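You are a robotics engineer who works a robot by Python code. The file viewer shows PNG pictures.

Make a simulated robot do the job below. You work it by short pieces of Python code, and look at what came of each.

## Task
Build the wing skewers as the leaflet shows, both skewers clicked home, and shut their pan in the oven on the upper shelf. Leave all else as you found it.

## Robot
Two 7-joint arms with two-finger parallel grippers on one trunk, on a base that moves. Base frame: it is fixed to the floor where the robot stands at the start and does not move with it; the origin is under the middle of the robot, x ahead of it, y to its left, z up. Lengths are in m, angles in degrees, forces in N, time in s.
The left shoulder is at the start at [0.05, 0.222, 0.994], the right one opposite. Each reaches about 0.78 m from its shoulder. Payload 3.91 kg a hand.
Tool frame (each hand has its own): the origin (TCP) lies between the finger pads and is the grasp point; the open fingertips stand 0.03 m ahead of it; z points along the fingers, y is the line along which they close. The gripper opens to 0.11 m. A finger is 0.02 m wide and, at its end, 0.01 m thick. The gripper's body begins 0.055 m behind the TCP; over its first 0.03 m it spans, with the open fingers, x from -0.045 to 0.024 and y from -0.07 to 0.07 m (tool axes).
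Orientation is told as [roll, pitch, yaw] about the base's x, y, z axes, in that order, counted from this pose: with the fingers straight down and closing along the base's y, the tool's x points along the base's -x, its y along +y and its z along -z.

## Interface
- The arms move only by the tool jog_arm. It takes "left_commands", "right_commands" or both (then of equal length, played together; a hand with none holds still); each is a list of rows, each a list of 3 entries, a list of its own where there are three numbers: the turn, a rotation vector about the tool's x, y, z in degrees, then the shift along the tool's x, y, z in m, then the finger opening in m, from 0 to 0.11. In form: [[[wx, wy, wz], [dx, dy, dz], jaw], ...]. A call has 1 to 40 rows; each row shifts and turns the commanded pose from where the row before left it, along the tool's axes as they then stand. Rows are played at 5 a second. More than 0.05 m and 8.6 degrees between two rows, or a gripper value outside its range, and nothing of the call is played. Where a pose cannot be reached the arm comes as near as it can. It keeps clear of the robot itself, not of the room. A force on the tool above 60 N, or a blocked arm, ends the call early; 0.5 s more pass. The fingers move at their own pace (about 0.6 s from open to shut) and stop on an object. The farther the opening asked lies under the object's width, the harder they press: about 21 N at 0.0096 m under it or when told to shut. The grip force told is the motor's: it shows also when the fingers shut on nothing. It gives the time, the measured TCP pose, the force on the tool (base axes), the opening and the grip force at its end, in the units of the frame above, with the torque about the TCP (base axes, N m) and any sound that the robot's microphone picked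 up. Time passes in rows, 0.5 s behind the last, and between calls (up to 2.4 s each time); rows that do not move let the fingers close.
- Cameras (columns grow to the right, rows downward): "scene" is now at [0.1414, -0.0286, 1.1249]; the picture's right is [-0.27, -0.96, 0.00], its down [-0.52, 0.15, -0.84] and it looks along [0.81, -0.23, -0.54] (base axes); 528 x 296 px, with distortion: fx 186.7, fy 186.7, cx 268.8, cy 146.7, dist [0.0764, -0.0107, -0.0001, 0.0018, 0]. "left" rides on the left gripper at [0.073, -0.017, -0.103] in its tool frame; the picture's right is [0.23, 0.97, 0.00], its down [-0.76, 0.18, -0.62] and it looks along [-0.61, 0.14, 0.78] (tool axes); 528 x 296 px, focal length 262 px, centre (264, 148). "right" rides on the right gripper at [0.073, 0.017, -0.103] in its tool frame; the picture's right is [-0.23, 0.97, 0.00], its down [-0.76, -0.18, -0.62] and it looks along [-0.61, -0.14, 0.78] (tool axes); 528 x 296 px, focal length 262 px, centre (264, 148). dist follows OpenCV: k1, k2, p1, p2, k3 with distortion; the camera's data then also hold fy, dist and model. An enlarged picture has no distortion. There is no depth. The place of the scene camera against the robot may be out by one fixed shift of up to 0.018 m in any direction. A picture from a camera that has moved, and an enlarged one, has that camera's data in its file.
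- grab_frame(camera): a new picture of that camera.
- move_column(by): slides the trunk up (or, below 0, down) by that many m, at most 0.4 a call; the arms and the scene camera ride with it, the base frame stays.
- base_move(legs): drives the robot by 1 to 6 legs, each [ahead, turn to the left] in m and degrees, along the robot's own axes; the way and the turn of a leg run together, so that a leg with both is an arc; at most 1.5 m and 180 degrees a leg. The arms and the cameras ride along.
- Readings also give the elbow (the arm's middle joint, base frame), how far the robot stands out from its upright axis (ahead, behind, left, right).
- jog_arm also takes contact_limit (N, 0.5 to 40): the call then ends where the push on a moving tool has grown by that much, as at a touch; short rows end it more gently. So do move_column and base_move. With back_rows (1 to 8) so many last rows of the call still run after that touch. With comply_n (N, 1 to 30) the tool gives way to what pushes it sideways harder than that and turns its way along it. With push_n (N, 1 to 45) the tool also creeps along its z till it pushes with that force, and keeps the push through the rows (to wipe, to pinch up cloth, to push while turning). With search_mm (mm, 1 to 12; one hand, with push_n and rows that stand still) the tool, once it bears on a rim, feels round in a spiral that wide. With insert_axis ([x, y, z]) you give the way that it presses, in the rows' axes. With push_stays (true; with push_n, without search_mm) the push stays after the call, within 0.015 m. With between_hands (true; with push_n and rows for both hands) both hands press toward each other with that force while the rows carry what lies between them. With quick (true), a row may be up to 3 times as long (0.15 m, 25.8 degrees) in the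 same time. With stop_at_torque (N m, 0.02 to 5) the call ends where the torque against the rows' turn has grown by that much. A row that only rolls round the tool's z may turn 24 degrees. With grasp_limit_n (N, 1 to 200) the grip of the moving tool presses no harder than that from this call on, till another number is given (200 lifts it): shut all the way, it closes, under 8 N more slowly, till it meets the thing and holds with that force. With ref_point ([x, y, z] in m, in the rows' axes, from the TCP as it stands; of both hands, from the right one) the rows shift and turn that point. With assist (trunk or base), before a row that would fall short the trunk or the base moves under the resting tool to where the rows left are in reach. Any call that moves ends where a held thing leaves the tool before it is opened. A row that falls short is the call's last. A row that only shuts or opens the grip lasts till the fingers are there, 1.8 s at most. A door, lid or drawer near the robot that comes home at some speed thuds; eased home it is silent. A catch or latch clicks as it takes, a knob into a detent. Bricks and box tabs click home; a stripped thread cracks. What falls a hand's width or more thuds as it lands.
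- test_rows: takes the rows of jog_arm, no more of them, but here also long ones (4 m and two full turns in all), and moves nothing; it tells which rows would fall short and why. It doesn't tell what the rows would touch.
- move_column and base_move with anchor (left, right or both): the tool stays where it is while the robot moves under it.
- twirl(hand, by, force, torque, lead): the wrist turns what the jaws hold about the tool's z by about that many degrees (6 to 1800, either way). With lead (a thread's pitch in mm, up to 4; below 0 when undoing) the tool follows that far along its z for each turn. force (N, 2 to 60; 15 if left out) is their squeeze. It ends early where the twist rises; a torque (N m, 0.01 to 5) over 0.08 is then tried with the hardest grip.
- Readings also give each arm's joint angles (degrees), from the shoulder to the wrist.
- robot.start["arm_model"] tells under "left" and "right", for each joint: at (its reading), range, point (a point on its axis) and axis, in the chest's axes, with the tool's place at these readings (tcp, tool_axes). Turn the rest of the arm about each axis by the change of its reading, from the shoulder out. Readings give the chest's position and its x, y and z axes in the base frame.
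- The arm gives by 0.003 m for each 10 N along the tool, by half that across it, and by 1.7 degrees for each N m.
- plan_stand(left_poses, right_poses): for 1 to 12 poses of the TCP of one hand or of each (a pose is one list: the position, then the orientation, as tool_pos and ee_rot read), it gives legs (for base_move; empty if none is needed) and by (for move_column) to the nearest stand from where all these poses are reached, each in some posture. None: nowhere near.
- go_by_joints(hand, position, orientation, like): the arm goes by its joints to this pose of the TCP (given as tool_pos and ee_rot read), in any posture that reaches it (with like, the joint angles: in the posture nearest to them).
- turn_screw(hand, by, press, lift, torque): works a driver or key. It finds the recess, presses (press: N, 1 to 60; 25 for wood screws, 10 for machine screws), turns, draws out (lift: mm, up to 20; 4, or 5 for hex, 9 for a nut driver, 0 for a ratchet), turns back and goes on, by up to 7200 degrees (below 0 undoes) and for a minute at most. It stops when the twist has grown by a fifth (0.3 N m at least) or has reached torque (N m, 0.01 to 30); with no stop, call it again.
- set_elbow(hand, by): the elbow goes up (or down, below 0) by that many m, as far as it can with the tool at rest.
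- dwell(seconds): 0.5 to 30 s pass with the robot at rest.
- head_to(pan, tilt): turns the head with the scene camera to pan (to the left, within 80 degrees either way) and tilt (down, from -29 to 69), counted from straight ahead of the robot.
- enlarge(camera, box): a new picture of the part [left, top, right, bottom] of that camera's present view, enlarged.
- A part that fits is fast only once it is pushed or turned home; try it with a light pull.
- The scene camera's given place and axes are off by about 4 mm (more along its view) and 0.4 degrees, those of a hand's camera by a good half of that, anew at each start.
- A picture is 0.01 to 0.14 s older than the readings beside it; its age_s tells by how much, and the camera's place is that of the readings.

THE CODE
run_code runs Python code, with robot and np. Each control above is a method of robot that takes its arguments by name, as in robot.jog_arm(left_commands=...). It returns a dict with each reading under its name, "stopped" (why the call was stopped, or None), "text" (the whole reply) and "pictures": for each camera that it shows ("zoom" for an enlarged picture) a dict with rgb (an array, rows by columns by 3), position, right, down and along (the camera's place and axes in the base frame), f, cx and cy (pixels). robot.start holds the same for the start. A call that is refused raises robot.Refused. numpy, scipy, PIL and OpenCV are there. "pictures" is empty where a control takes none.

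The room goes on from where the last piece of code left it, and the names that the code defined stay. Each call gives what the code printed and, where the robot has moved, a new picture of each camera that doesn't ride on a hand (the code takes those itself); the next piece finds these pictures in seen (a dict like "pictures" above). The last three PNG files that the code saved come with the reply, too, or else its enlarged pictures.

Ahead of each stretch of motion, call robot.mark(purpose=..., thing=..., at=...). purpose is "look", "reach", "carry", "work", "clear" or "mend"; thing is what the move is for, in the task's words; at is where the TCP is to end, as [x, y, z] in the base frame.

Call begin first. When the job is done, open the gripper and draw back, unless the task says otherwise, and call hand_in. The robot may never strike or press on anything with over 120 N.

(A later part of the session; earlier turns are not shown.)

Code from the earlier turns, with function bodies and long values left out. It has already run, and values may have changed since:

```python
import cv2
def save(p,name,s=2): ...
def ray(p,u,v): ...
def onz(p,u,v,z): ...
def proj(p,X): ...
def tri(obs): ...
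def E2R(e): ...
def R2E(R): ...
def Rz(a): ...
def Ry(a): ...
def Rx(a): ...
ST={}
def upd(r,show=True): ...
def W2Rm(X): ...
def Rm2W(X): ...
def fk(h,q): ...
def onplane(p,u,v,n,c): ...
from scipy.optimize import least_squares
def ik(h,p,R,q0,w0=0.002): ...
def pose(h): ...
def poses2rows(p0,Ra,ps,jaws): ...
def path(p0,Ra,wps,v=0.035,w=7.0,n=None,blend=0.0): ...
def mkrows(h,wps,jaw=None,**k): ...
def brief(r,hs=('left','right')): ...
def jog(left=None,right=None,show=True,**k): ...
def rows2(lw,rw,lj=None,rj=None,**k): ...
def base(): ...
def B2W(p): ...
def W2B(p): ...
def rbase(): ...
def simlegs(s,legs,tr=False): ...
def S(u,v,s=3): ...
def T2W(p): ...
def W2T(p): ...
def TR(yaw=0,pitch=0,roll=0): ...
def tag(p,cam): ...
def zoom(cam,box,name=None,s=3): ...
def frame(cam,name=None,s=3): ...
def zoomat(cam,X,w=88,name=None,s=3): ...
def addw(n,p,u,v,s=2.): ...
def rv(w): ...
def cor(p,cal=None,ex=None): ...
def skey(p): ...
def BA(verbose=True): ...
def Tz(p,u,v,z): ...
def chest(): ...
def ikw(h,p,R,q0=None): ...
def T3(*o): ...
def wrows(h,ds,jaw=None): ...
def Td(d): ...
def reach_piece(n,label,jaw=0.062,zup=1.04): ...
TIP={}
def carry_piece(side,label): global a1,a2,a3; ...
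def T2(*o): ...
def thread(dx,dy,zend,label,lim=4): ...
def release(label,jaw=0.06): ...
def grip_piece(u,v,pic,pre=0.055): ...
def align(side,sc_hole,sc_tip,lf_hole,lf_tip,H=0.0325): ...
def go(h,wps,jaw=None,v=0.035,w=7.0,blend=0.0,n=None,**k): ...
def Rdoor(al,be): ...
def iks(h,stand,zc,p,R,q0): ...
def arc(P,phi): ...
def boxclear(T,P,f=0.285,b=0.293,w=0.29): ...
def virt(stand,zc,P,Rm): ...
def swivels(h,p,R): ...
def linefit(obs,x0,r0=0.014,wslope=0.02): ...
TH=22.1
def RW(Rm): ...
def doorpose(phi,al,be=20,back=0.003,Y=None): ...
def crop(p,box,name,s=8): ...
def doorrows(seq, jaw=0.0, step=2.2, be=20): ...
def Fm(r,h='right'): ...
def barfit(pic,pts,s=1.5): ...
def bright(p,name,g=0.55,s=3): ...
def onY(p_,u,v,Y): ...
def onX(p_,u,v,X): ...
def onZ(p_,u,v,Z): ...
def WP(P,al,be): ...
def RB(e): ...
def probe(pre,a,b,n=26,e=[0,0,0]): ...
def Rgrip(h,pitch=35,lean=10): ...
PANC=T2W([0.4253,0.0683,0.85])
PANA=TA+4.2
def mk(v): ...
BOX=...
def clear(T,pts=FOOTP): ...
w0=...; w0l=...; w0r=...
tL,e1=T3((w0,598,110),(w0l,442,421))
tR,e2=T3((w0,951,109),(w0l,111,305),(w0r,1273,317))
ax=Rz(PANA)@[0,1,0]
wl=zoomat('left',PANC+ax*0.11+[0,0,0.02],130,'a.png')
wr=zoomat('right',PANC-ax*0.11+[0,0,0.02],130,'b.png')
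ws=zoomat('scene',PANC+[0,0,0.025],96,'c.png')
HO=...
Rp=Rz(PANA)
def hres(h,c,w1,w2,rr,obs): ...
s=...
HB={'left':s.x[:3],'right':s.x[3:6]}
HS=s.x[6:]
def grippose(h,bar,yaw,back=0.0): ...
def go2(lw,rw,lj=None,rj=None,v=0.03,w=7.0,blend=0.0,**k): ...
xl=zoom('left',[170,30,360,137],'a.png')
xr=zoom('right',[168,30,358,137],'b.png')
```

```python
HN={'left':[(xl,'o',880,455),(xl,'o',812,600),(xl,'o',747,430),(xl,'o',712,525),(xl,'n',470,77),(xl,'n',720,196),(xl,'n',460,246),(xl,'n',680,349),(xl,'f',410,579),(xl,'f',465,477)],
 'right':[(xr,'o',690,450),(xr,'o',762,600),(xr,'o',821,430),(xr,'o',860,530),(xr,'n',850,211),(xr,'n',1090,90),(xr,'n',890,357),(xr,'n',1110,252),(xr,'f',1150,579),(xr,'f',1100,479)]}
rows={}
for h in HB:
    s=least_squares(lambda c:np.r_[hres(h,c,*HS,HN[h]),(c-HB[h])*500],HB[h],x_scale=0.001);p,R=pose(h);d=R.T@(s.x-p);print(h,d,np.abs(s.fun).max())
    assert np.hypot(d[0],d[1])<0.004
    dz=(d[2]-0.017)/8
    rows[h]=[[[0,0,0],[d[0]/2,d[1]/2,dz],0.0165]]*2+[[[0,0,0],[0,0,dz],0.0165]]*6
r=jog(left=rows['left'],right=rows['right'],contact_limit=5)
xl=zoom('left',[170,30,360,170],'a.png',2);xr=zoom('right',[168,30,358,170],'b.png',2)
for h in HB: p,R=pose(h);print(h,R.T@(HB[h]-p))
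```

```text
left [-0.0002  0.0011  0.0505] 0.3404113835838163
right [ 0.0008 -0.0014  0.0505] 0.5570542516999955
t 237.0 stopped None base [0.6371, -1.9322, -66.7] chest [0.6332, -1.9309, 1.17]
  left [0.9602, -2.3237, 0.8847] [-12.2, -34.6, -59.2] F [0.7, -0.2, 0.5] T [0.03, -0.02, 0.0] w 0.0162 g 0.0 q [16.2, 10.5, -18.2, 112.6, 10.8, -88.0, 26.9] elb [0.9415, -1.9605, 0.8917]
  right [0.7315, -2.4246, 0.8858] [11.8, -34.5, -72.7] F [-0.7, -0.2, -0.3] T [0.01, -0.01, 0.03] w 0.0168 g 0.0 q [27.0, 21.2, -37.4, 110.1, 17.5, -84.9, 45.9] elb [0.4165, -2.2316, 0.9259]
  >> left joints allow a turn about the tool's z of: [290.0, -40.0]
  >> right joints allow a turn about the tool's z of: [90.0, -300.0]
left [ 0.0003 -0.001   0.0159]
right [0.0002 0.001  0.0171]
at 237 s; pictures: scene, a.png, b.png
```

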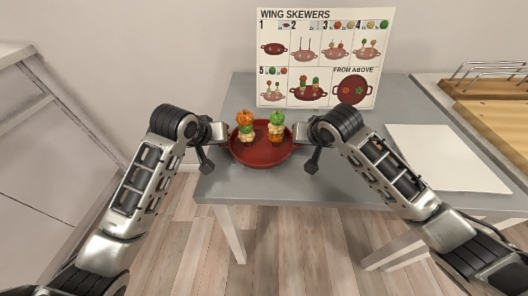

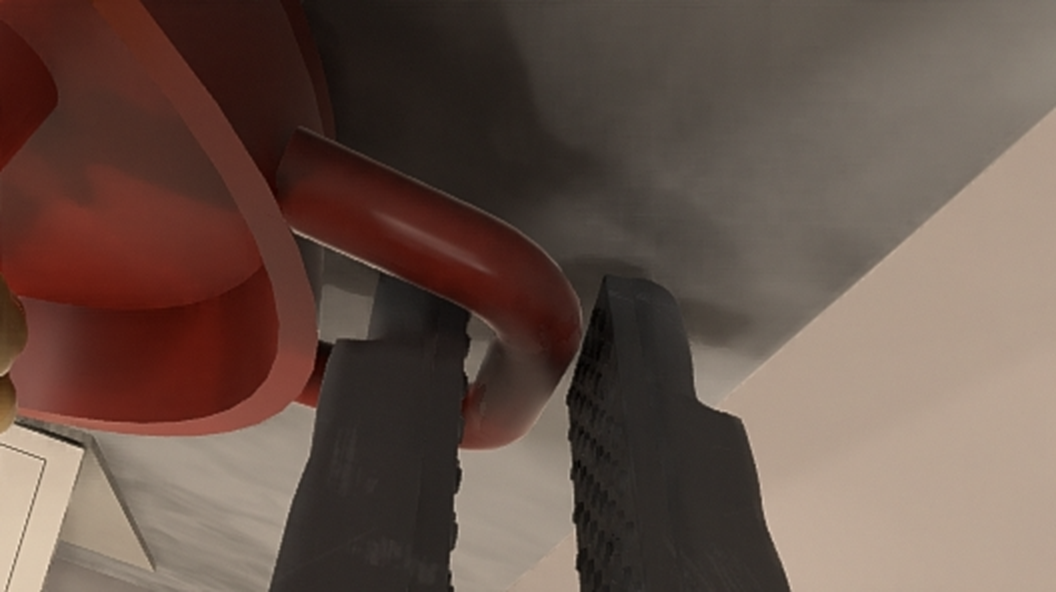

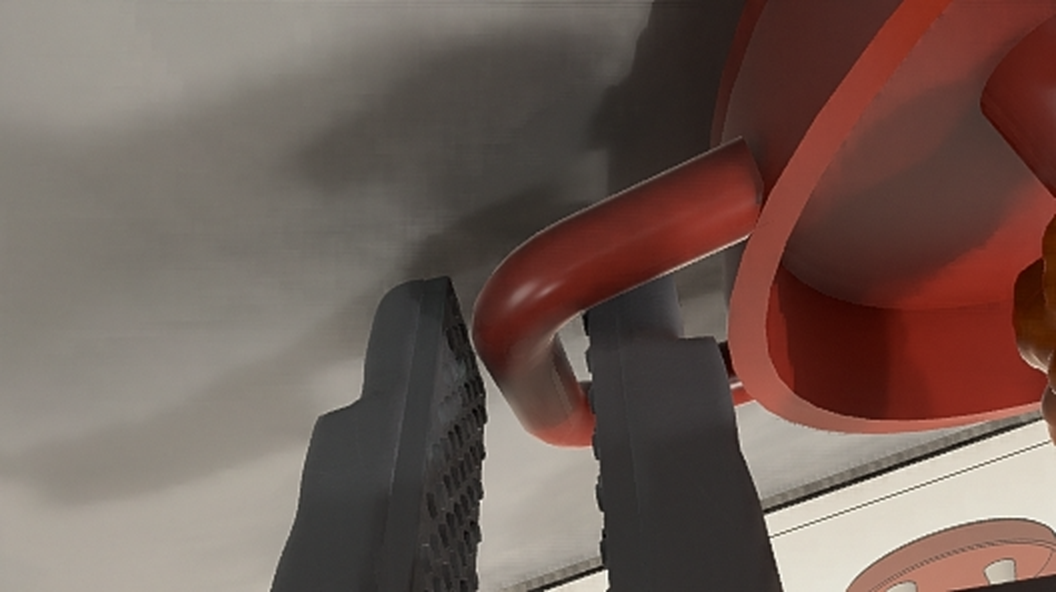

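```python
r=jog(left=wrows('left',[[0,0,0]],jaw=0.0),right=wrows('right',[[0,0,0]],jaw=0.0),grasp_limit_n=200)
yl0=zoom('left',[170,30,360,170]);yr0=zoom('right',[168,30,358,170])
if all(0.006<r[h+'_width']<0.012 and r[h+'_grasp_force']>18 for h in HB):
    robot.mark(purpose="carry", thing="pan", at=Rm2W([0.805,-0.915,0.54]).tolist())
    ds=[[0,0,d_] for d_ in (0.003,0.005,0.006,0.005,0.003,0,0,0)]
    r=jog(left=wrows('left',ds),right=wrows('right',ds))
yl=zoom('left',[170,30,360,170]);yr=zoom('right',[168,30,358,170])
save(np.vstack([np.hstack([yl0['rgb'],yr0['rgb']]),np.hstack([yl['rgb'],yr['rgb']])]),'a.png',1.5)
ys=zoomat('scene',PANC+[0,0,0.06],130,'c.png',2)
```

```text
t 237.6 stopped None base [0.6371, -1.9322, -66.7] chest [0.6332, -1.9308, 1.17]
  left [0.9593, -2.3236, 0.8853] [-12.5, -34.5, -58.8] F [-2.0, -1.4, 1.9] T [-0.01, 0.07, 0.09] w 0.0106 g 21.0 q [16.2, 10.5, -18.2, 112.6, 10.8, -88.0, 27.1] elb [0.9415, -1.9605, 0.8917]
  right [0.7319, -2.4243, 0.8859] [12.4, -34.4, -73.4] F [2.6, 0.5, 0.4] T [0.05, -0.04, -0.12] w 0.0113 g 21.3 q [26.8, 21.2, -37.1, 110.1, 17.8, -84.5, 46.0] elb [0.4165, -2.2316, 0.9259]
  >> left_mean force: [-1.7, -0.49, 0.38]
  >> right_mean force: [1.35, 0.38, 0.04]
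  >> left joints allow a turn about the tool's z of: [290.0, -40.0]
  >> right joints allow a turn about the tool's z of: [90.0, -300.0]
t 239.3 stopped None base [0.6371, -1.9322, -66.7] chest [0.6352, -1.9333, 1.171]
  left [0.9598, -2.3242, 0.9086] [-12.1, -34.3, -59.6] F [-3.1, -1.0, -6.8] T [0.1, 0.07, -0.32] w 0.0109 g 20.7 q [18.9, 10.2, -17.7, 114.3, 12.0, -92.6, 26.7] elb [0.9453, -1.9762, 0.8976]
  right [0.7313, -2.4257, 0.9067] [11.9, -34.3, -72.4] F [2.2, 0.9, -7.9] T [0.02, -0.02, 0.07] w 0.0108 g 21.6 q [29.0, 21.0, -36.3, 111.9, 19.4, -88.4, 45.4] elb [0.4212, -2.2407, 0.9319]
  >> left_mean force: [-2.22, -0.14, -7.4]
  >> right_mean force: [2.16, -0.09, -7.08]
  >> left joints allow a turn about the tool's z of: [290.0, -40.0]
  >> right joints allow a turn about the tool's z of: [90.0, -300.0]
at 239 s; pictures: scene, a.png, c.png
```

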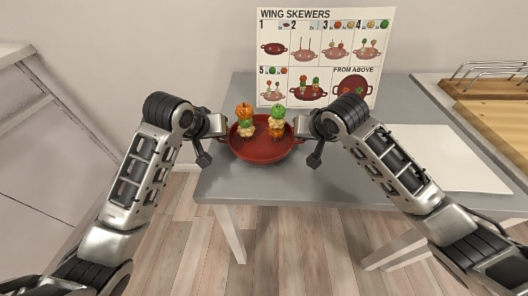

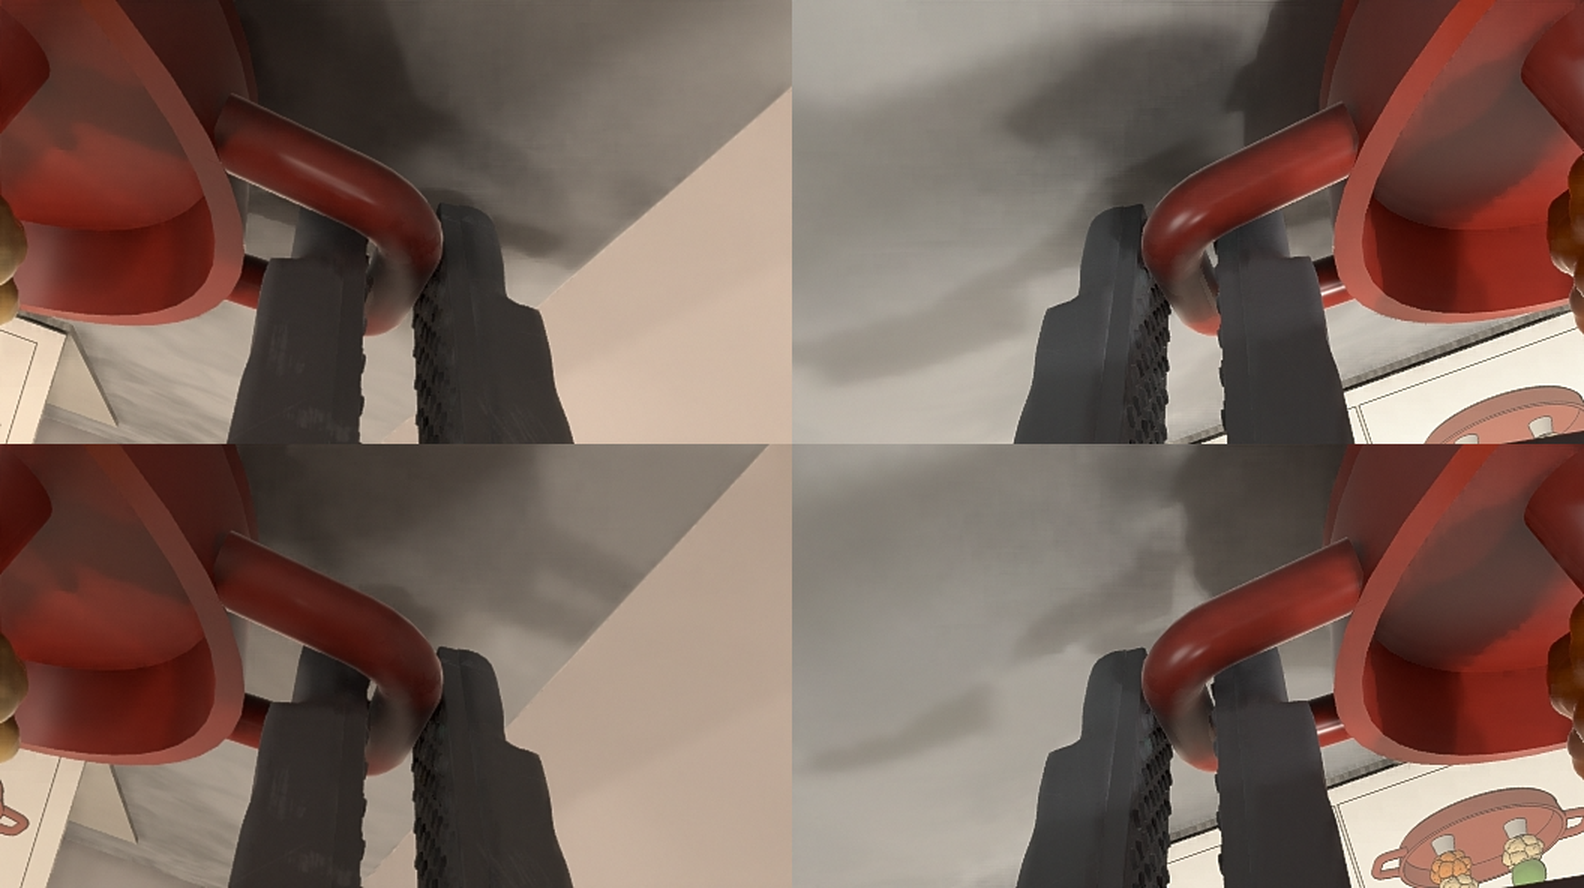

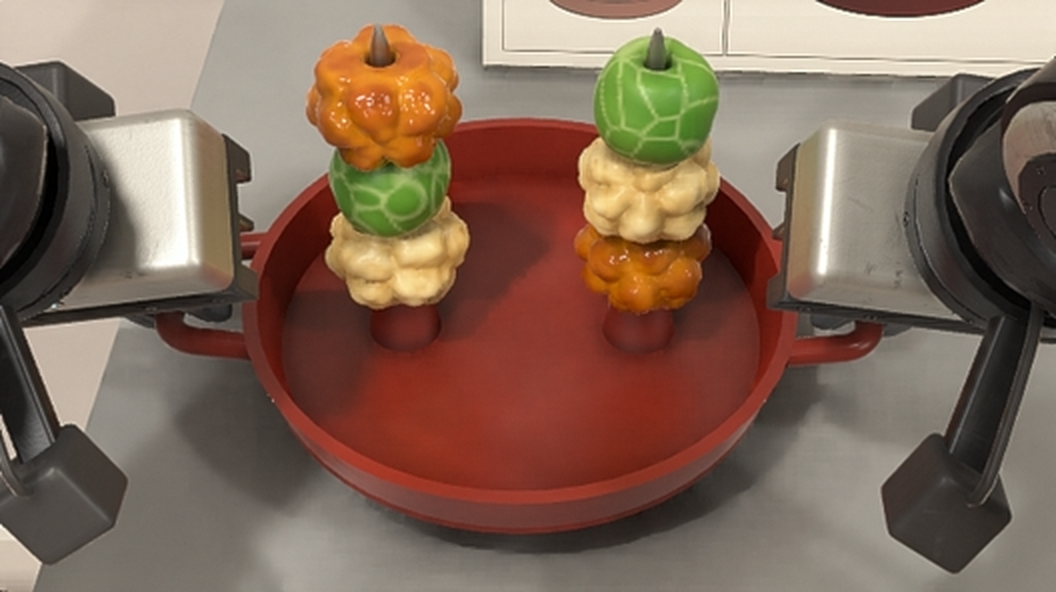

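```python
OB=[(0.765,1.2,-0.99,-0.70,0.765,0.85),(0.805,1.2,-1.075,-0.15,0.85,0.95),(0.825,1.2,-1.075,-0.15,0.712,0.95),(0.868,1.2,-1.075,-0.15,0.665,0.72),(0.868,1.2,-1.075,-0.97,0.2,0.72),(0.875,1.2,-3,-1.07,0,0.92)]
def dbox(P): return min(np.linalg.norm(np.maximum(np.maximum(np.array(b[::2])-P,P-np.array(b[1::2])),0)) for b in OB)
def armclear(P,Rm,el,wr_):
    c=[dbox(P+Rm@[x,y,z]) for x in(-0.045,0.024) for y in(-0.06,0.06) for z in(-0.055,-0.115)]
    return min(c),dbox(wr_)-0.06,min(dbox(el+(wr_-el)*t)-0.045 for t in np.linspace(0,1,8)),dbox(el)-0.07
for stand in [(0.47,-1.39,46),(0.50,-1.39,52),(0.52,-1.385,58)]:
  for pc,py in [((0.765,-0.80),22),((0.765,-0.80),28)]:
    print(stand,pc,py,clear([stand]),Rz(-stand[2])@[pc[0]-stand[0],pc[1]-stand[1],0])
    for h,sg in(('left',1),('right',-1)):
        P,Rm=grippose(h,np.r_[pc,0.54]+Rz(py)@[0,sg*0.122,0],py)
        s_,ep,er,el,wr_=iks(h,stand,0.78,P,Rm,ST[h+'_joint angles']);print('  ',h,s_.round(0),round(ep,3),el.round(3),wr_.round(3),np.round(armclear(P,Rm,el,wr_),3))
def panpose():
    (pl,Rl),(pr,Rr_)=pose('left'),pose('right');a=pl+Rl[:,2]*0.017;b=pr+Rr_[:,2]*0.017;d=a-b
    return (a+b)/2,np.degrees(np.arctan2(-d[0],d[1]))
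def panrows(wps,v=0.015,w=3.0,blend=0.0,hold=0):
    c0,y0=panpose();ps=path(c0,Rz(y0),[(c,Rz(y)) for c,y in wps],v=v,w=w,blend=blend);out=[]
    for h in('left','right'):
        p,R=pose(h);out.append(poses2rows(p,R,[(c+Q@Rz(-y0)@(p-c0),Q@Rz(-y0)@R) for c,Q in ps],[0.0]*len(ps))+[[[0,0,0],[0,0,0],0.0]]*hold)
    return out
zc=ST['chest position'][2];hb=base()[1]
for rel,yy in [((0.629,0.198),-22),((0.628,0.154),-27)]:
    L,Rr=panrows([(B2W([*rel,zc-0.215]),hb+yy),(B2W([*rel,zc-0.255]),hb+yy)]);print(len(L),robot.test_rows(left_commands=L,right_commands=Rr)['text'])
yl1=zoom('left',[170,30,360,170]);yr1=zoom('right',[168,30,358,170])
def slip(a,b,box):
    l,t,r_,bt=box;A=cv2.cvtColor(a['rgb'],cv2.COLOR_RGB2LAB)[t:bt,l:r_,1].astype(np.float32);B=cv2.cvtColor(b['rgb'],cv2.COLOR_RGB2LAB)[:,:,1].astype(np.float32)
    m=cv2.matchTemplate(cv2.resize(B,None,fx=3,fy=3),cv2.resize(A,None,fx=3,fy=3),cv2.TM_CCOEFF_NORMED);y,x=np.unravel_index(m.argmax(),m.shape);return np.round([(x/3-l)*0.12/a['f']*1000,(y/3-t)*0.12/a['f']*1000,m.max()],2)
def slips():
    a=zoom('left',[170,30,360,170]);b=zoom('right',[168,30,358,170]);print('slip mm',slip(yl0,a,(120,50,300,150)),slip(yr0,b,(230,50,400,150)))
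    save(np.vstack([np.hstack([yl['rgb'],yr['rgb']]),np.hstack([a['rgb'],b['rgb']])]),'a.png',1.2)
print(slip(yl0,yl,(120,50,300,150)),slip(yr0,yr,(230,50,400,150)));slips()
```

```text
(0.47, -1.39, 46) (0.765, -0.8) 22 {'door': 0.031, 'island': 0.447, 'cab': 0.119, 'leg': 0.724} [0.6293 0.1976 0.    ]
   left [ 61.  19.  -3.  42.  39. -80. -33.] 0.0 [ 0.453 -0.949  0.659] [ 0.598 -0.704  0.707] [0.107 0.117 0.132 0.259]
   right [ 59. -16. -54.  58.   6. -90.  80.] 0.0 [ 0.764 -1.262  0.644] [ 0.712 -0.985  0.707] [0.034 0.019 0.034 0.041]
(0.47, -1.39, 46) (0.765, -0.8) 28 {'door': 0.031, 'island': 0.447, 'cab': 0.119, 'leg': 0.724} [0.6293 0.1976 0.    ]
   left [ 54.  20.  -3.  53.  39. -81. -23.] 0.0 [ 0.437 -0.957  0.634] [ 0.589 -0.722  0.707] [0.111 0.125 0.14  0.283]
   right [ 57. -16. -49.  60.   4. -86.  71.] 0.0 [ 0.766 -1.267  0.636] [ 0.731 -0.989  0.707] [0.015 0.007 0.022 0.039]
(0.5, -1.39, 52) (0.765, -0.8) 22 {'door': 0.032, 'island': 0.496, 'cab': 0.091, 'leg': 0.762} [0.6281 0.1544 0.    ]
   left [ 64.  14.  -4.  36.  39. -79. -36.] 0.0 [ 0.464 -0.958  0.673] [ 0.598 -0.704  0.707] [0.107 0.117 0.132 0.245]
   right [ 55. -12. -53.  68.   4. -97.  83.] 0.0 [ 0.797 -1.249  0.626] [ 0.712 -0.985  0.707] [0.034 0.019 0.033 0.008]
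(0.5, -1.39, 52) (0.765, -0.8) 28 {'door': 0.032, 'island': 0.496, 'cab': 0.091, 'leg': 0.762} [0.6281 0.1544 0.    ]
   left [ 57.  16.  -5.  49.  38. -80. -26.] 0.0 [ 0.448 -0.966  0.643] [ 0.589 -0.722  0.707] [0.111 0.125 0.14  0.27 ]
   right [ 52. -12. -46.  70.  -0. -93.  73.] 0.0 [ 0.791 -1.256  0.613] [ 0.731 -0.989  0.707] [0.015 0.007 0.022 0.014]
(0.52, -1.385, 58) (0.765, -0.8) 22 {'door': 0.03, 'island': 0.537, 'cab': 0.063, 'leg': 0.798} [0.6259 0.1022 0.    ]
   left [ 69.   8.  -4.  28.  37. -76. -40.] 0.0 [ 0.472 -0.963  0.693] [ 0.598 -0.704  0.707] [0.107 0.117 0.132 0.232]
   right [  50.   -8.  -48.   78.   -2. -103.   83.] 0.0 [ 0.811 -1.234  0.601] [ 0.712 -0.985  0.707] [ 0.034  0.019  0.019 -0.006]
(0.52, -1.385, 58) (0.765, -0.8) 28 {'door': 0.03, 'island': 0.537, 'cab': 0.063, 'leg': 0.798} [0.6259 0.1022 0.    ]
   left [ 61.  11.  -7.  44.  38. -79. -29.] 0.0 [ 0.455 -0.972  0.654] [ 0.589 -0.722  0.707] [0.111 0.125 0.14  0.259]
   right [  48.   -7.  -44.   79.   -3. -100.   74.] 0.0 [ 0.812 -1.242  0.592] [ 0.731 -0.989  0.707] [ 0.015  0.007  0.018 -0.007]
20 every row is in reach
18 every row is in reach
[-0.07 -1.01  0.98] [ 0.43 -1.37  0.99]
slip mm [-0.07 -1.01  0.98] [ 0.43 -1.37  0.99]
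at 239 s; pictures: scene, a.png
```

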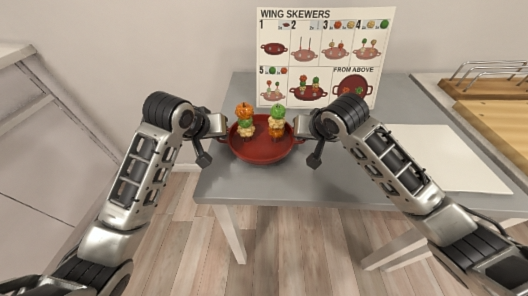

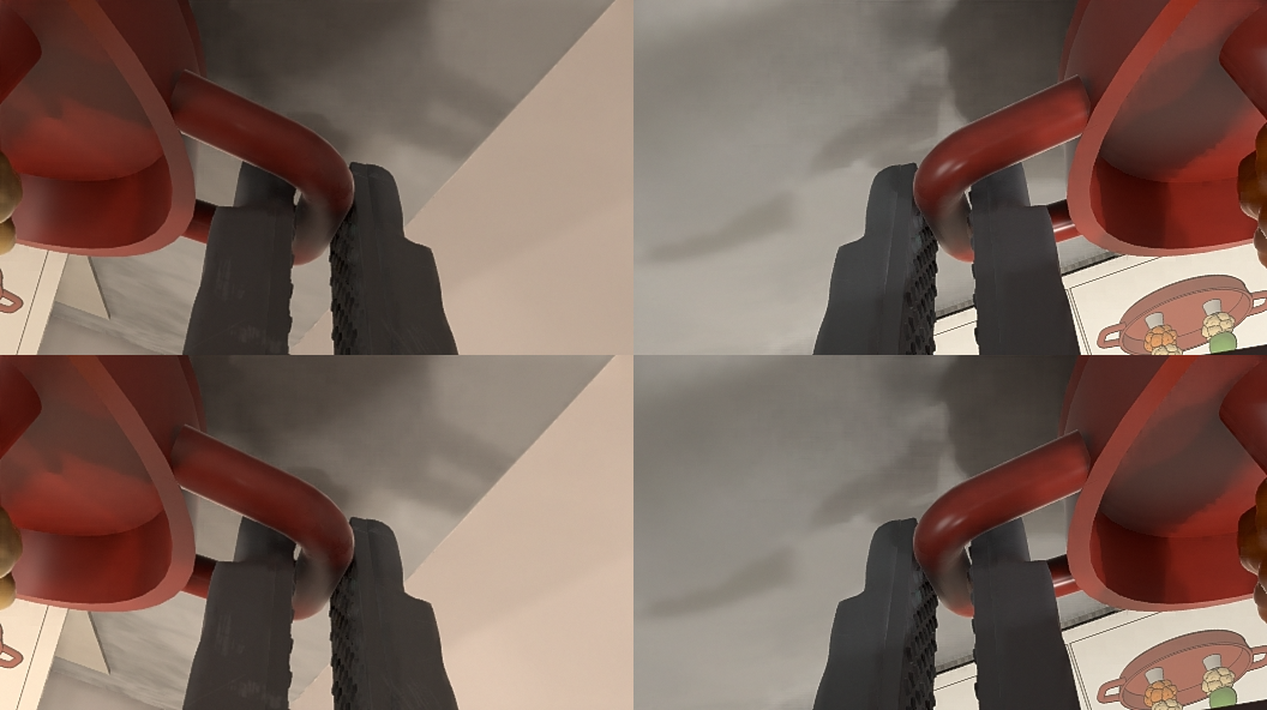

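```python
ds=[[0,0,d_] for d_ in (0.002,0.004,0.005,0.005,0.005,0.004,0.002,0,0,0)]
r=jog(left=wrows('left',ds),right=wrows('right',ds));slips()
```

```text
t 241.8 stopped None base [0.6371, -1.9322, -66.7] chest [0.6352, -1.9333, 1.171]
  left [0.9605, -2.3245, 0.9341] [-11.9, -34.5, -59.5] F [1.6, 1.7, -6.5] T [0.19, -0.03, -0.4] w 0.0109 g 20.5 q [22.0, 9.7, -17.4, 116.3, 12.5, -97.6, 27.3] elb [0.9485, -1.9906, 0.9042]
  right [0.7337, -2.4244, 0.9326] [12.3, -34.1, -72.6] F [-1.3, -1.5, -7.0] T [0.01, 0.05, 0.3] w 0.0108 g 21.1 q [31.7, 20.3, -35.0, 113.6, 21.5, -92.7, 45.3] elb [0.4302, -2.2534, 0.9387]
  >> left_mean force: [0.36, 0.98, -7.35]
  >> right_mean force: [-0.71, -0.96, -7.51]
  >> left joints allow a turn about the tool's z of: [290.0, -50.0]
  >> right joints allow a turn about the tool's z of: [100.0, -290.0]
slip mm [-0.14 -1.16  0.97] [ 0.29 -1.73  0.98]
at 242 s; pictures: scene, a.png
```

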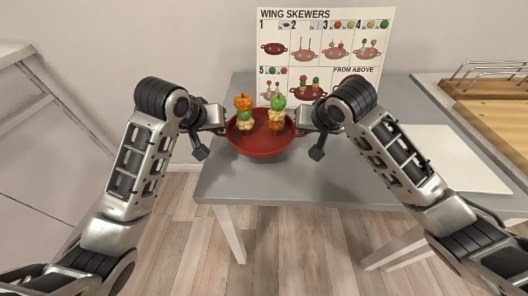

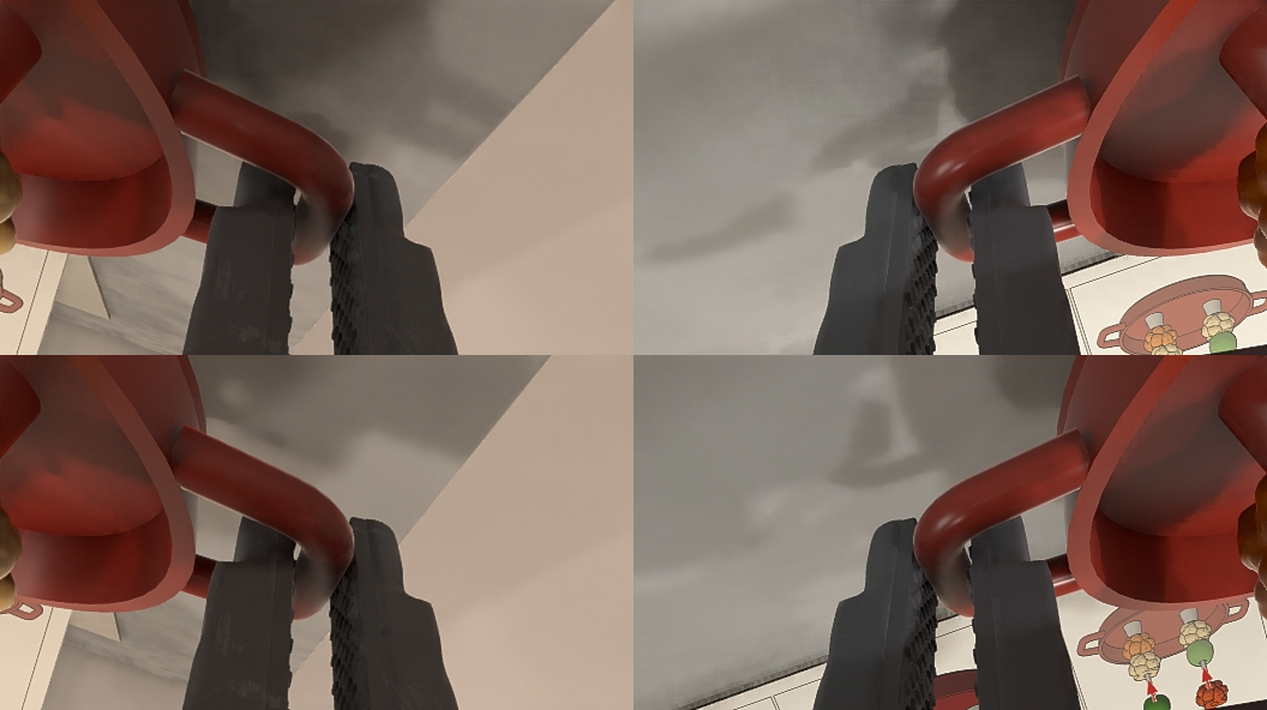

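```python
r=upd(robot.dwell(seconds=4),False);brief(r);slips()
```

```text
t 245.8 stopped None base [0.6371, -1.9322, -66.7] chest [0.6352, -1.9333, 1.171]
  left [0.9605, -2.3245, 0.9341] [-11.9, -34.5, -59.5] F [1.1, 0.6, -6.8] T [0.19, -0.02, -0.41] w 0.0109 g 21.0 q [22.0, 9.7, -17.4, 116.3, 12.5, -97.6, 27.3] elb [0.9485, -1.9906, 0.9042]
  right [0.7336, -2.4243, 0.9324] [12.3, -34.1, -72.6] F [-1.7, -0.8, -6.9] T [-0.02, 0.01, 0.28] w 0.0108 g 21.0 q [31.7, 20.3, -35.0, 113.6, 21.4, -92.7, 45.4] elb [0.4302, -2.2534, 0.9387]
  >> left_mean force: [1.36, 1.22, -7.58]
  >> right_mean force: [-1.19, -1.2, -7.04]
slip mm [-0.14 -1.23  0.97] [ 0.29 -1.73  0.98]
at 246 s; pictures: scene, a.png
```

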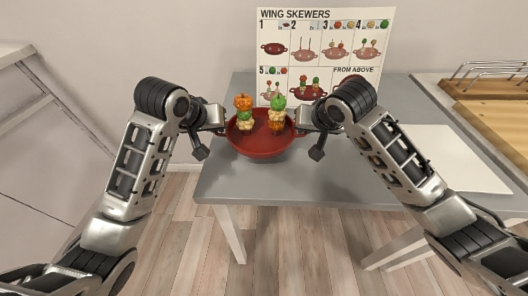

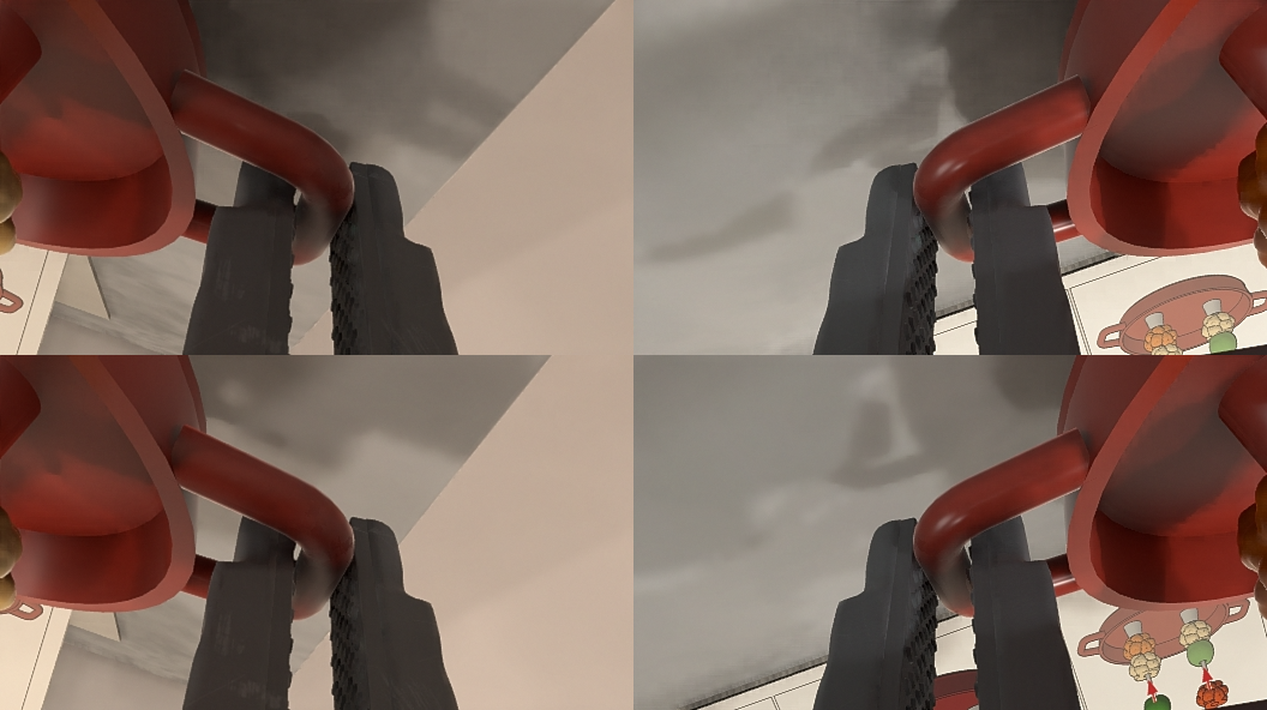

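```python
r=upd(robot.base_move(legs=[[-0.09,6]]),False);brief(r);slips();print(rbase())
STAND=np.array([0.46,-1.39,45.]);goal=STAND-0.3*np.array([np.cos(np.radians(45)),np.sin(np.radians(45)),0]);s0=rbase()
def mk(v): return [[-v[0],v[2]],[v[1],goal[2]-s0[2]-v[2]]]
sol=least_squares(lambda v:np.r_[(simlegs(s0,mk(v))-goal)[:2],(v[2]-85)*1e-3],[0.2,0.5,85]).x
legs=[[round(float(a),3),round(float(b),1)] for a,b in mk(sol)];T=simlegs(s0,legs,True)
print(legs,clear(T),clear(T,np.array([(0.6,0),(0.52,0.15),(0.52,-0.15),(0.42,0.23),(0.42,-0.23),(0.2,-0.4),(0.2,0.33)])))
```

```text
t 247.1 stopped None base [0.5942, -1.8585, -60.5] chest [0.5955, -1.8521, 1.1707]
  left [0.9593, -2.2087, 0.9331] [-12.2, -34.6, -53.4] F [1.5, 1.8, -7.0] T [0.12, 0.08, -0.48] w 0.0109 g 21.1 q [21.9, 9.7, -17.4, 116.3, 12.5, -97.4, 27.3] elb [0.9141, -1.8779, 0.9038]
  right [0.7443, -2.3324, 0.9338] [12.1, -34.2, -66.6] F [-0.7, -0.7, -7.6] T [-0.02, 0.04, 0.24] w 0.0108 g 20.7 q [31.7, 20.4, -35.1, 113.8, 21.3, -92.9, 45.4] elb [0.4247, -2.1943, 0.9371]
slip mm [-0.07 -1.16  0.96] [ 0.   -1.59  0.98]
[ -0.1487  -1.9455 -82.6   ]
[[-0.19, 85.0], [0.591, 42.6]] {'door': 0.265, 'island': 0.217, 'cab': 0.341, 'leg': 0.251} {'door': 0.056, 'island': 0.319, 'cab': 0.153, 'leg': 0.0}
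at 247 s; pictures: scene, a.png
```

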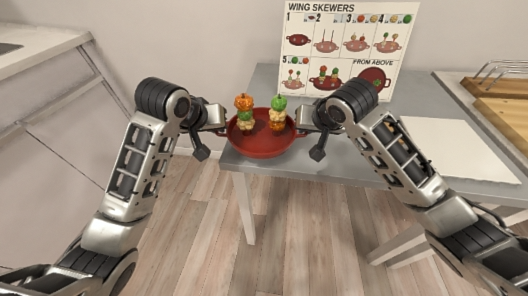

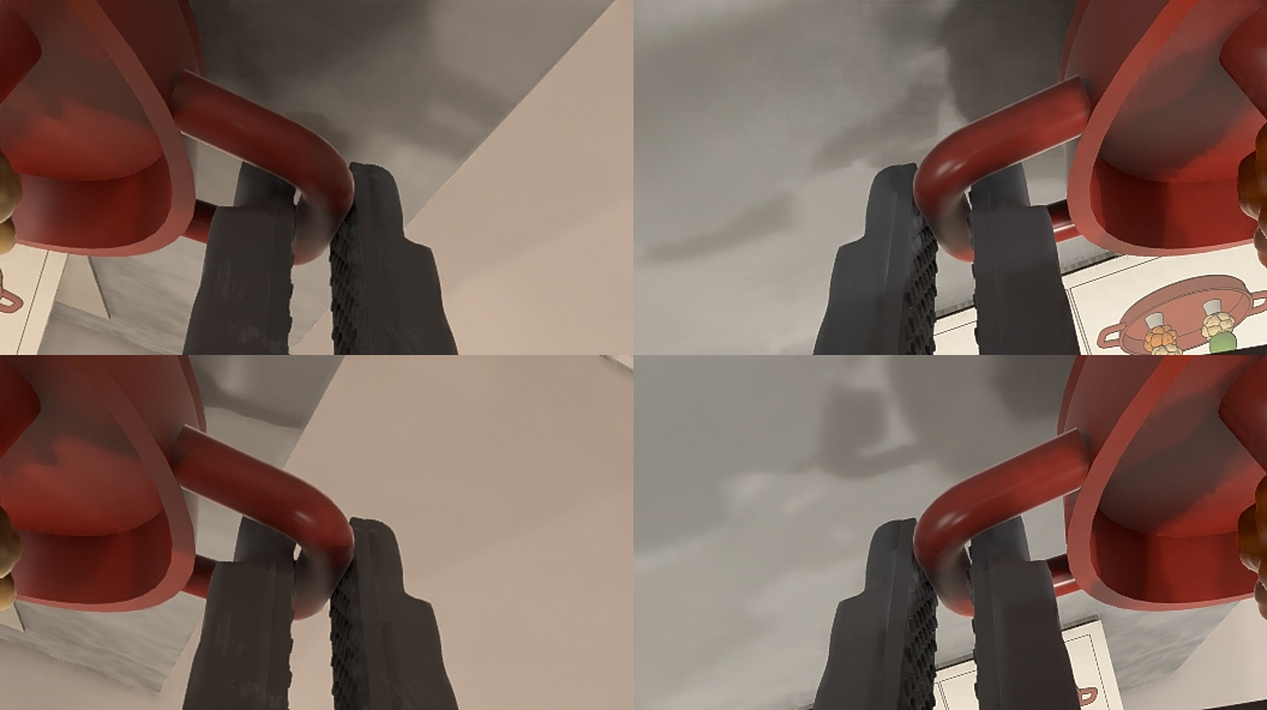

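```python
sol=least_squares(lambda v:np.r_[(simlegs(s0,mk(v))-goal)[:2],(v[0]-0.04)],[0.04,0.5,110]).x
legs=[[round(float(a),3),round(float(b),1)] for a,b in mk(sol)];T=simlegs(s0,legs,True);c=clear(T);print(legs,c)
assert min(c.values())>0.08
r=upd(robot.base_move(legs=legs),False);brief(r);slips();print(rbase(),goal,W2Rm(panpose()[0]),panpose()[1]-TH)
u0=frame('scene','b.png')
```

```text
[[-0.04, 112.7], [0.54, 14.9]] {'door': 0.265, 'island': 0.298, 'cab': 0.341, 'leg': 0.187}
t 255.2 stopped None base [0.8307, -1.3849, 67.8] chest [0.8324, -1.3806, 1.1718]
  left [0.8854, -0.8757, 0.9327] [-12.2, -34.3, 74.7] F [-1.5, 0.6, -6.9] T [-0.02, 0.04, -0.35] w 0.0109 g 21.2 q [21.8, 9.7, -17.3, 116.4, 12.7, -97.5, 27.2] elb [0.6512, -1.1175, 0.907]
  right [1.115, -0.9694, 0.9328] [12.0, -34.2, 61.9] F [1.2, -0.9, -6.7] T [-0.14, 0.0, 0.28] w 0.0108 g 21.3 q [31.8, 20.3, -35.1, 113.8, 21.4, -93.1, 45.3] elb [1.2047, -1.3044, 0.9392]
slip mm [ 2.46 -0.14  0.83] [ 0.14 -1.37  0.85]
[ 0.2486 -1.5957 45.7   ] [ 0.2479 -1.6021 45.    ] [ 0.5864 -1.2241  0.919 ] 45.68378267481753
at 255 s; pictures: scene, a.png, b.png
```

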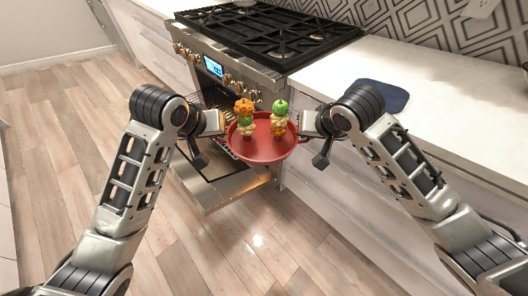

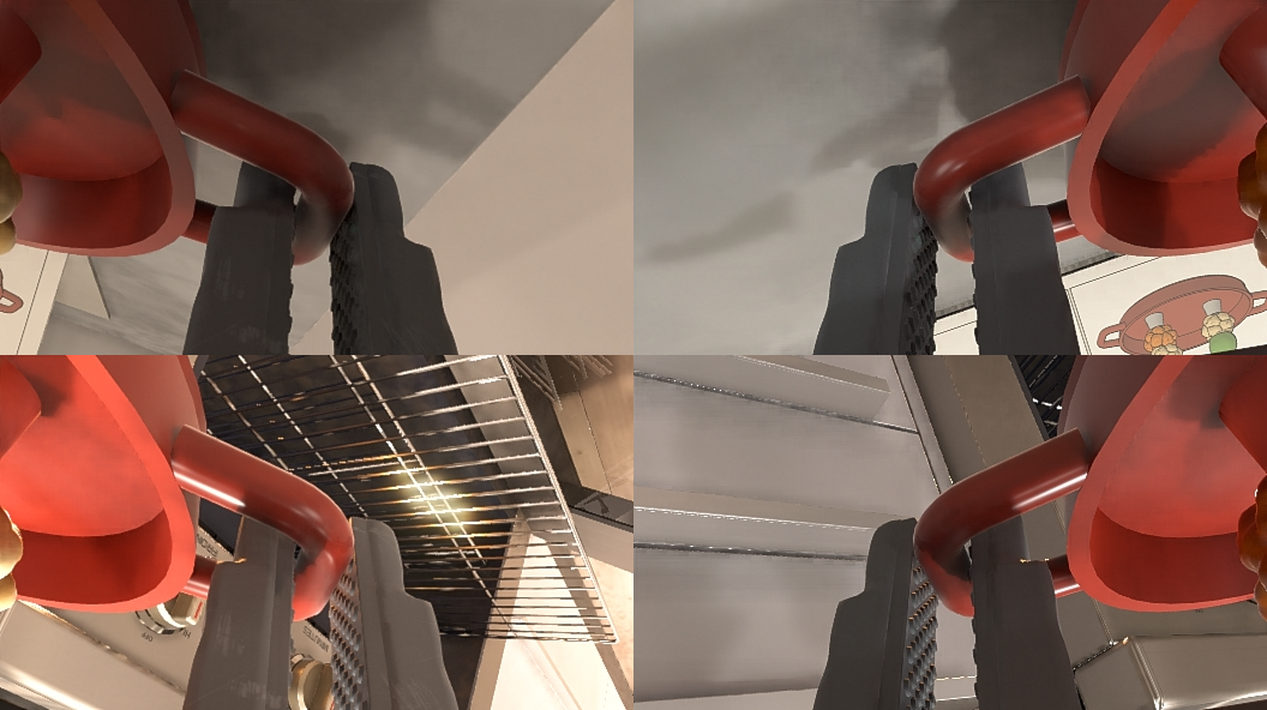

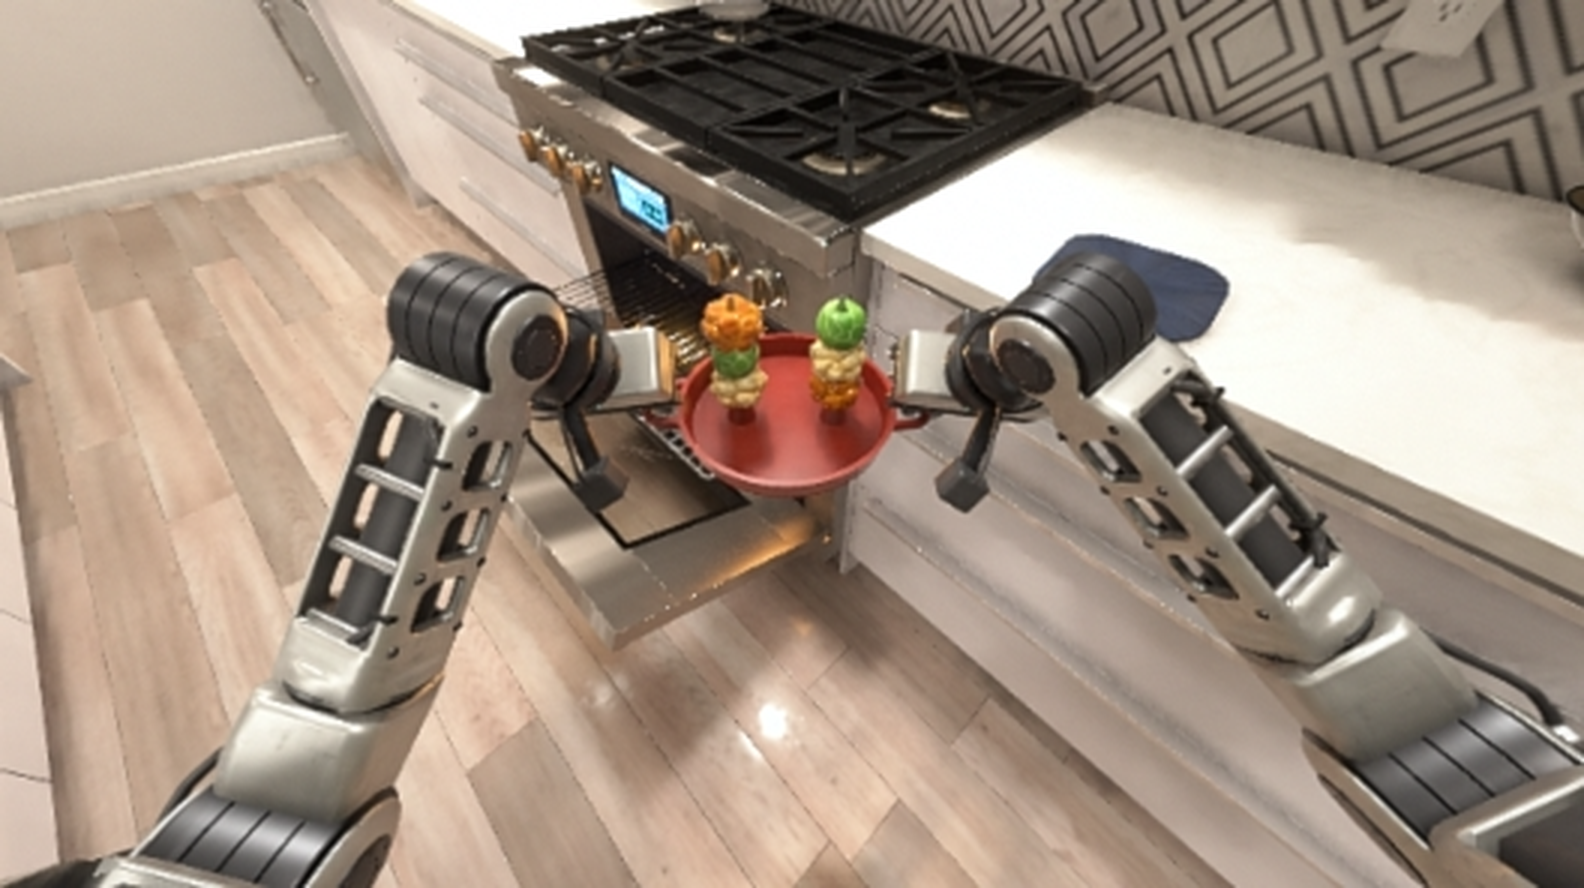

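```python
import inspect
print(rbase(), panpose(), W2Rm(panpose()[0]))
print(ST.keys())
```

```text
[ 0.2486 -1.5957 45.7   ] (array([ 1.0038, -0.9136,  0.919 ]), np.float64(67.78378267481753)) [ 0.5864 -1.2241  0.919 ]
dict_keys(['stopped', 'text', 'time', 'left_tool_pos', 'left_ee_rot', 'left_contact_force', 'left_torque', 'left_width', 'left_grasp_force', 'left_joint angles', 'left_elbow', 'right_tool_pos', 'right_ee_rot', 'right_contact_force', 'right_torque', 'right_width', 'right_grasp_force', 'right_joint angles', 'right_elbow', 'trunk travel left (down, up)', 'robot x, y, heading', 'stands out', 'chest position', 'chest axes', 'head pan, tilt', "left joints allow a turn about the tool's z of", "right joints allow a turn about the tool's z of", 'cut short', 'heard', 'left_mean force', 'right_mean force', 'right hand out of reach, approached as far as the arm can', 'stopped in row 27 (right hand)'])
at 255 s; pictures: none, as the robot has not moved
```

```python
print(BOX)
brief(ST)
p=frame('scene','s.png',3)
```

```text
{'door': (0.37, 0.9, -1.072, -0.15), 'island': (-1.3, -0.325, -1.275, 0.9), 'cab': (0.875, 1.5, -3, -1.07), 'leg': (0.0, 0.05, -2.44, -2.38)}
t 255.2 stopped None base [0.8307, -1.3849, 67.8] chest [0.8324, -1.3806, 1.1718]
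  left [0.8854, -0.8757, 0.9327] [-12.2, -34.3, 74.7] F [-1.5, 0.6, -6.9] T [-0.02, 0.04, -0.35] w 0.0109 g 21.2 q [21.8, 9.7, -17.3, 116.4, 12.7, -97.5, 27.2] elb [0.6512, -1.1175, 0.907]
  right [1.115, -0.9694, 0.9328] [12.0, -34.2, 61.9] F [1.2, -0.9, -6.7] T [-0.14, 0.0, 0.28] w 0.0108 g 21.3 q [31.8, 20.3, -35.1, 113.8, 21.4, -93.1, 45.3] elb [1.2047, -1.3044, 0.9392]
at 255 s; pictures: s.png
```

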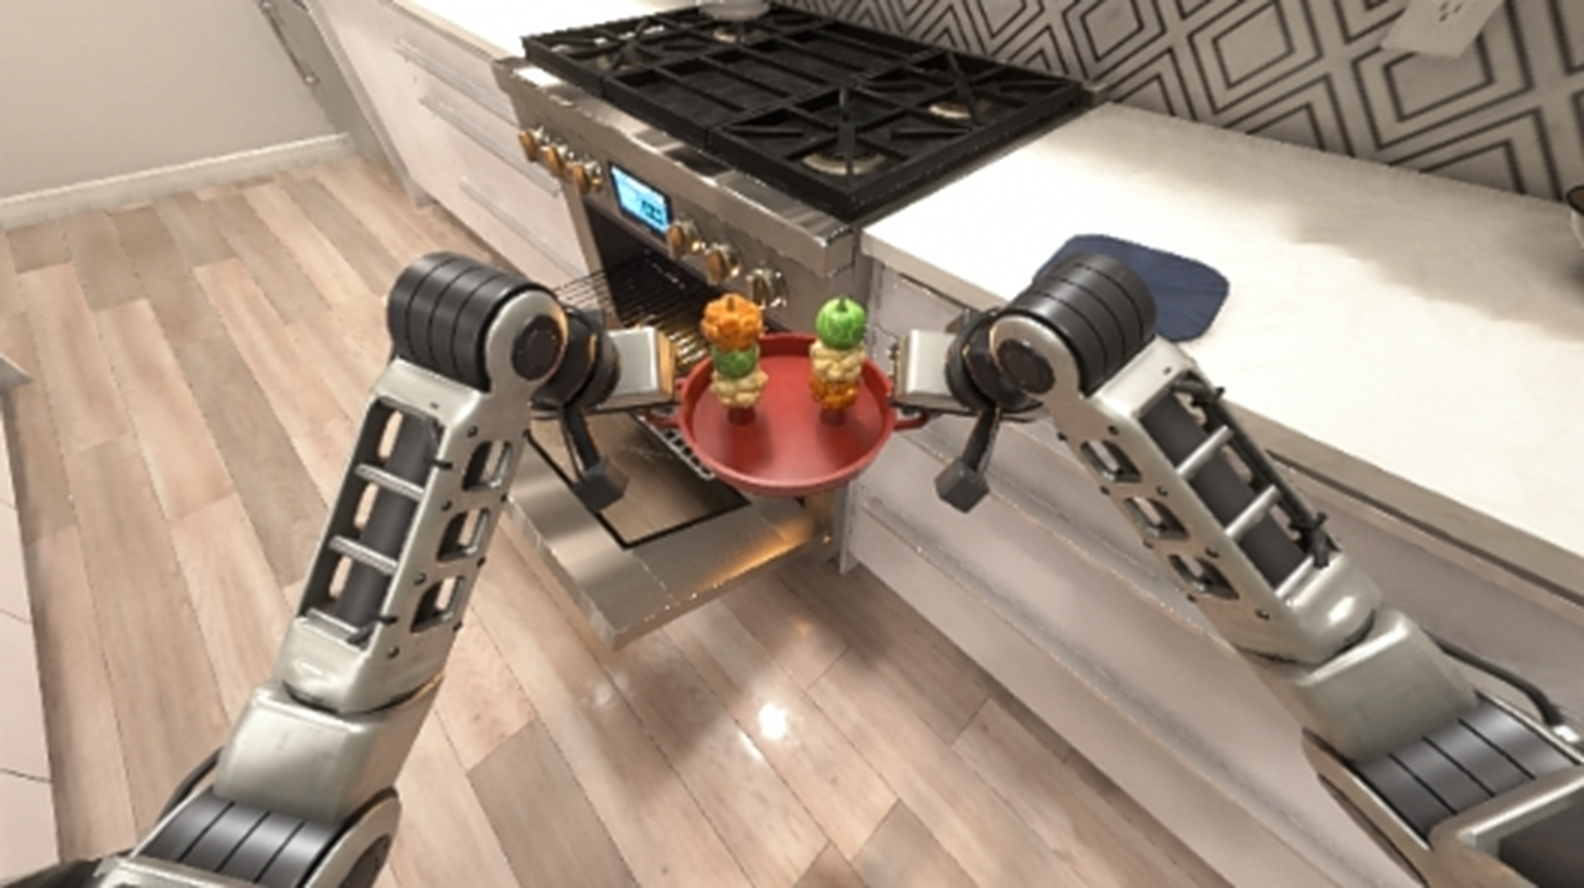

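```python
robot.mark(purpose='carry',thing='pan',at=Rm2W(np.array([0.76,-0.80,0.54])).tolist())
r=upd(robot.move_column(by=-0.39),False);brief(r)
print(W2Rm(panpose()[0]),panpose()[1]-TH);slips()
```

```text
t 260.4 stopped None base [0.8308, -1.3845, 67.8] chest [0.8327, -1.3825, 0.7798]
  left [0.8855, -0.876, 0.5446] [-12.1, -34.3, 74.7] F [-1.3, 1.1, -7.2] T [-0.05, 0.05, -0.26] w 0.0109 g 21.0 q [22.1, 9.7, -17.3, 116.3, 12.9, -97.9, 27.2] elb [0.6532, -1.1155, 0.5138]
  right [1.1167, -0.9681, 0.5427] [12.0, -34.2, 61.9] F [2.1, -0.2, -8.1] T [-0.08, -0.04, 0.31] w 0.0108 g 21.5 q [31.9, 20.4, -35.1, 113.8, 21.5, -93.1, 45.4] elb [1.2052, -1.3045, 0.548]
[ 0.5874 -1.224   0.5299] 46.17386228506928
slip mm [ 0.22 -1.3   0.88] [ 0.36 -1.95  0.88]
at 260 s; pictures: scene, a.png
```

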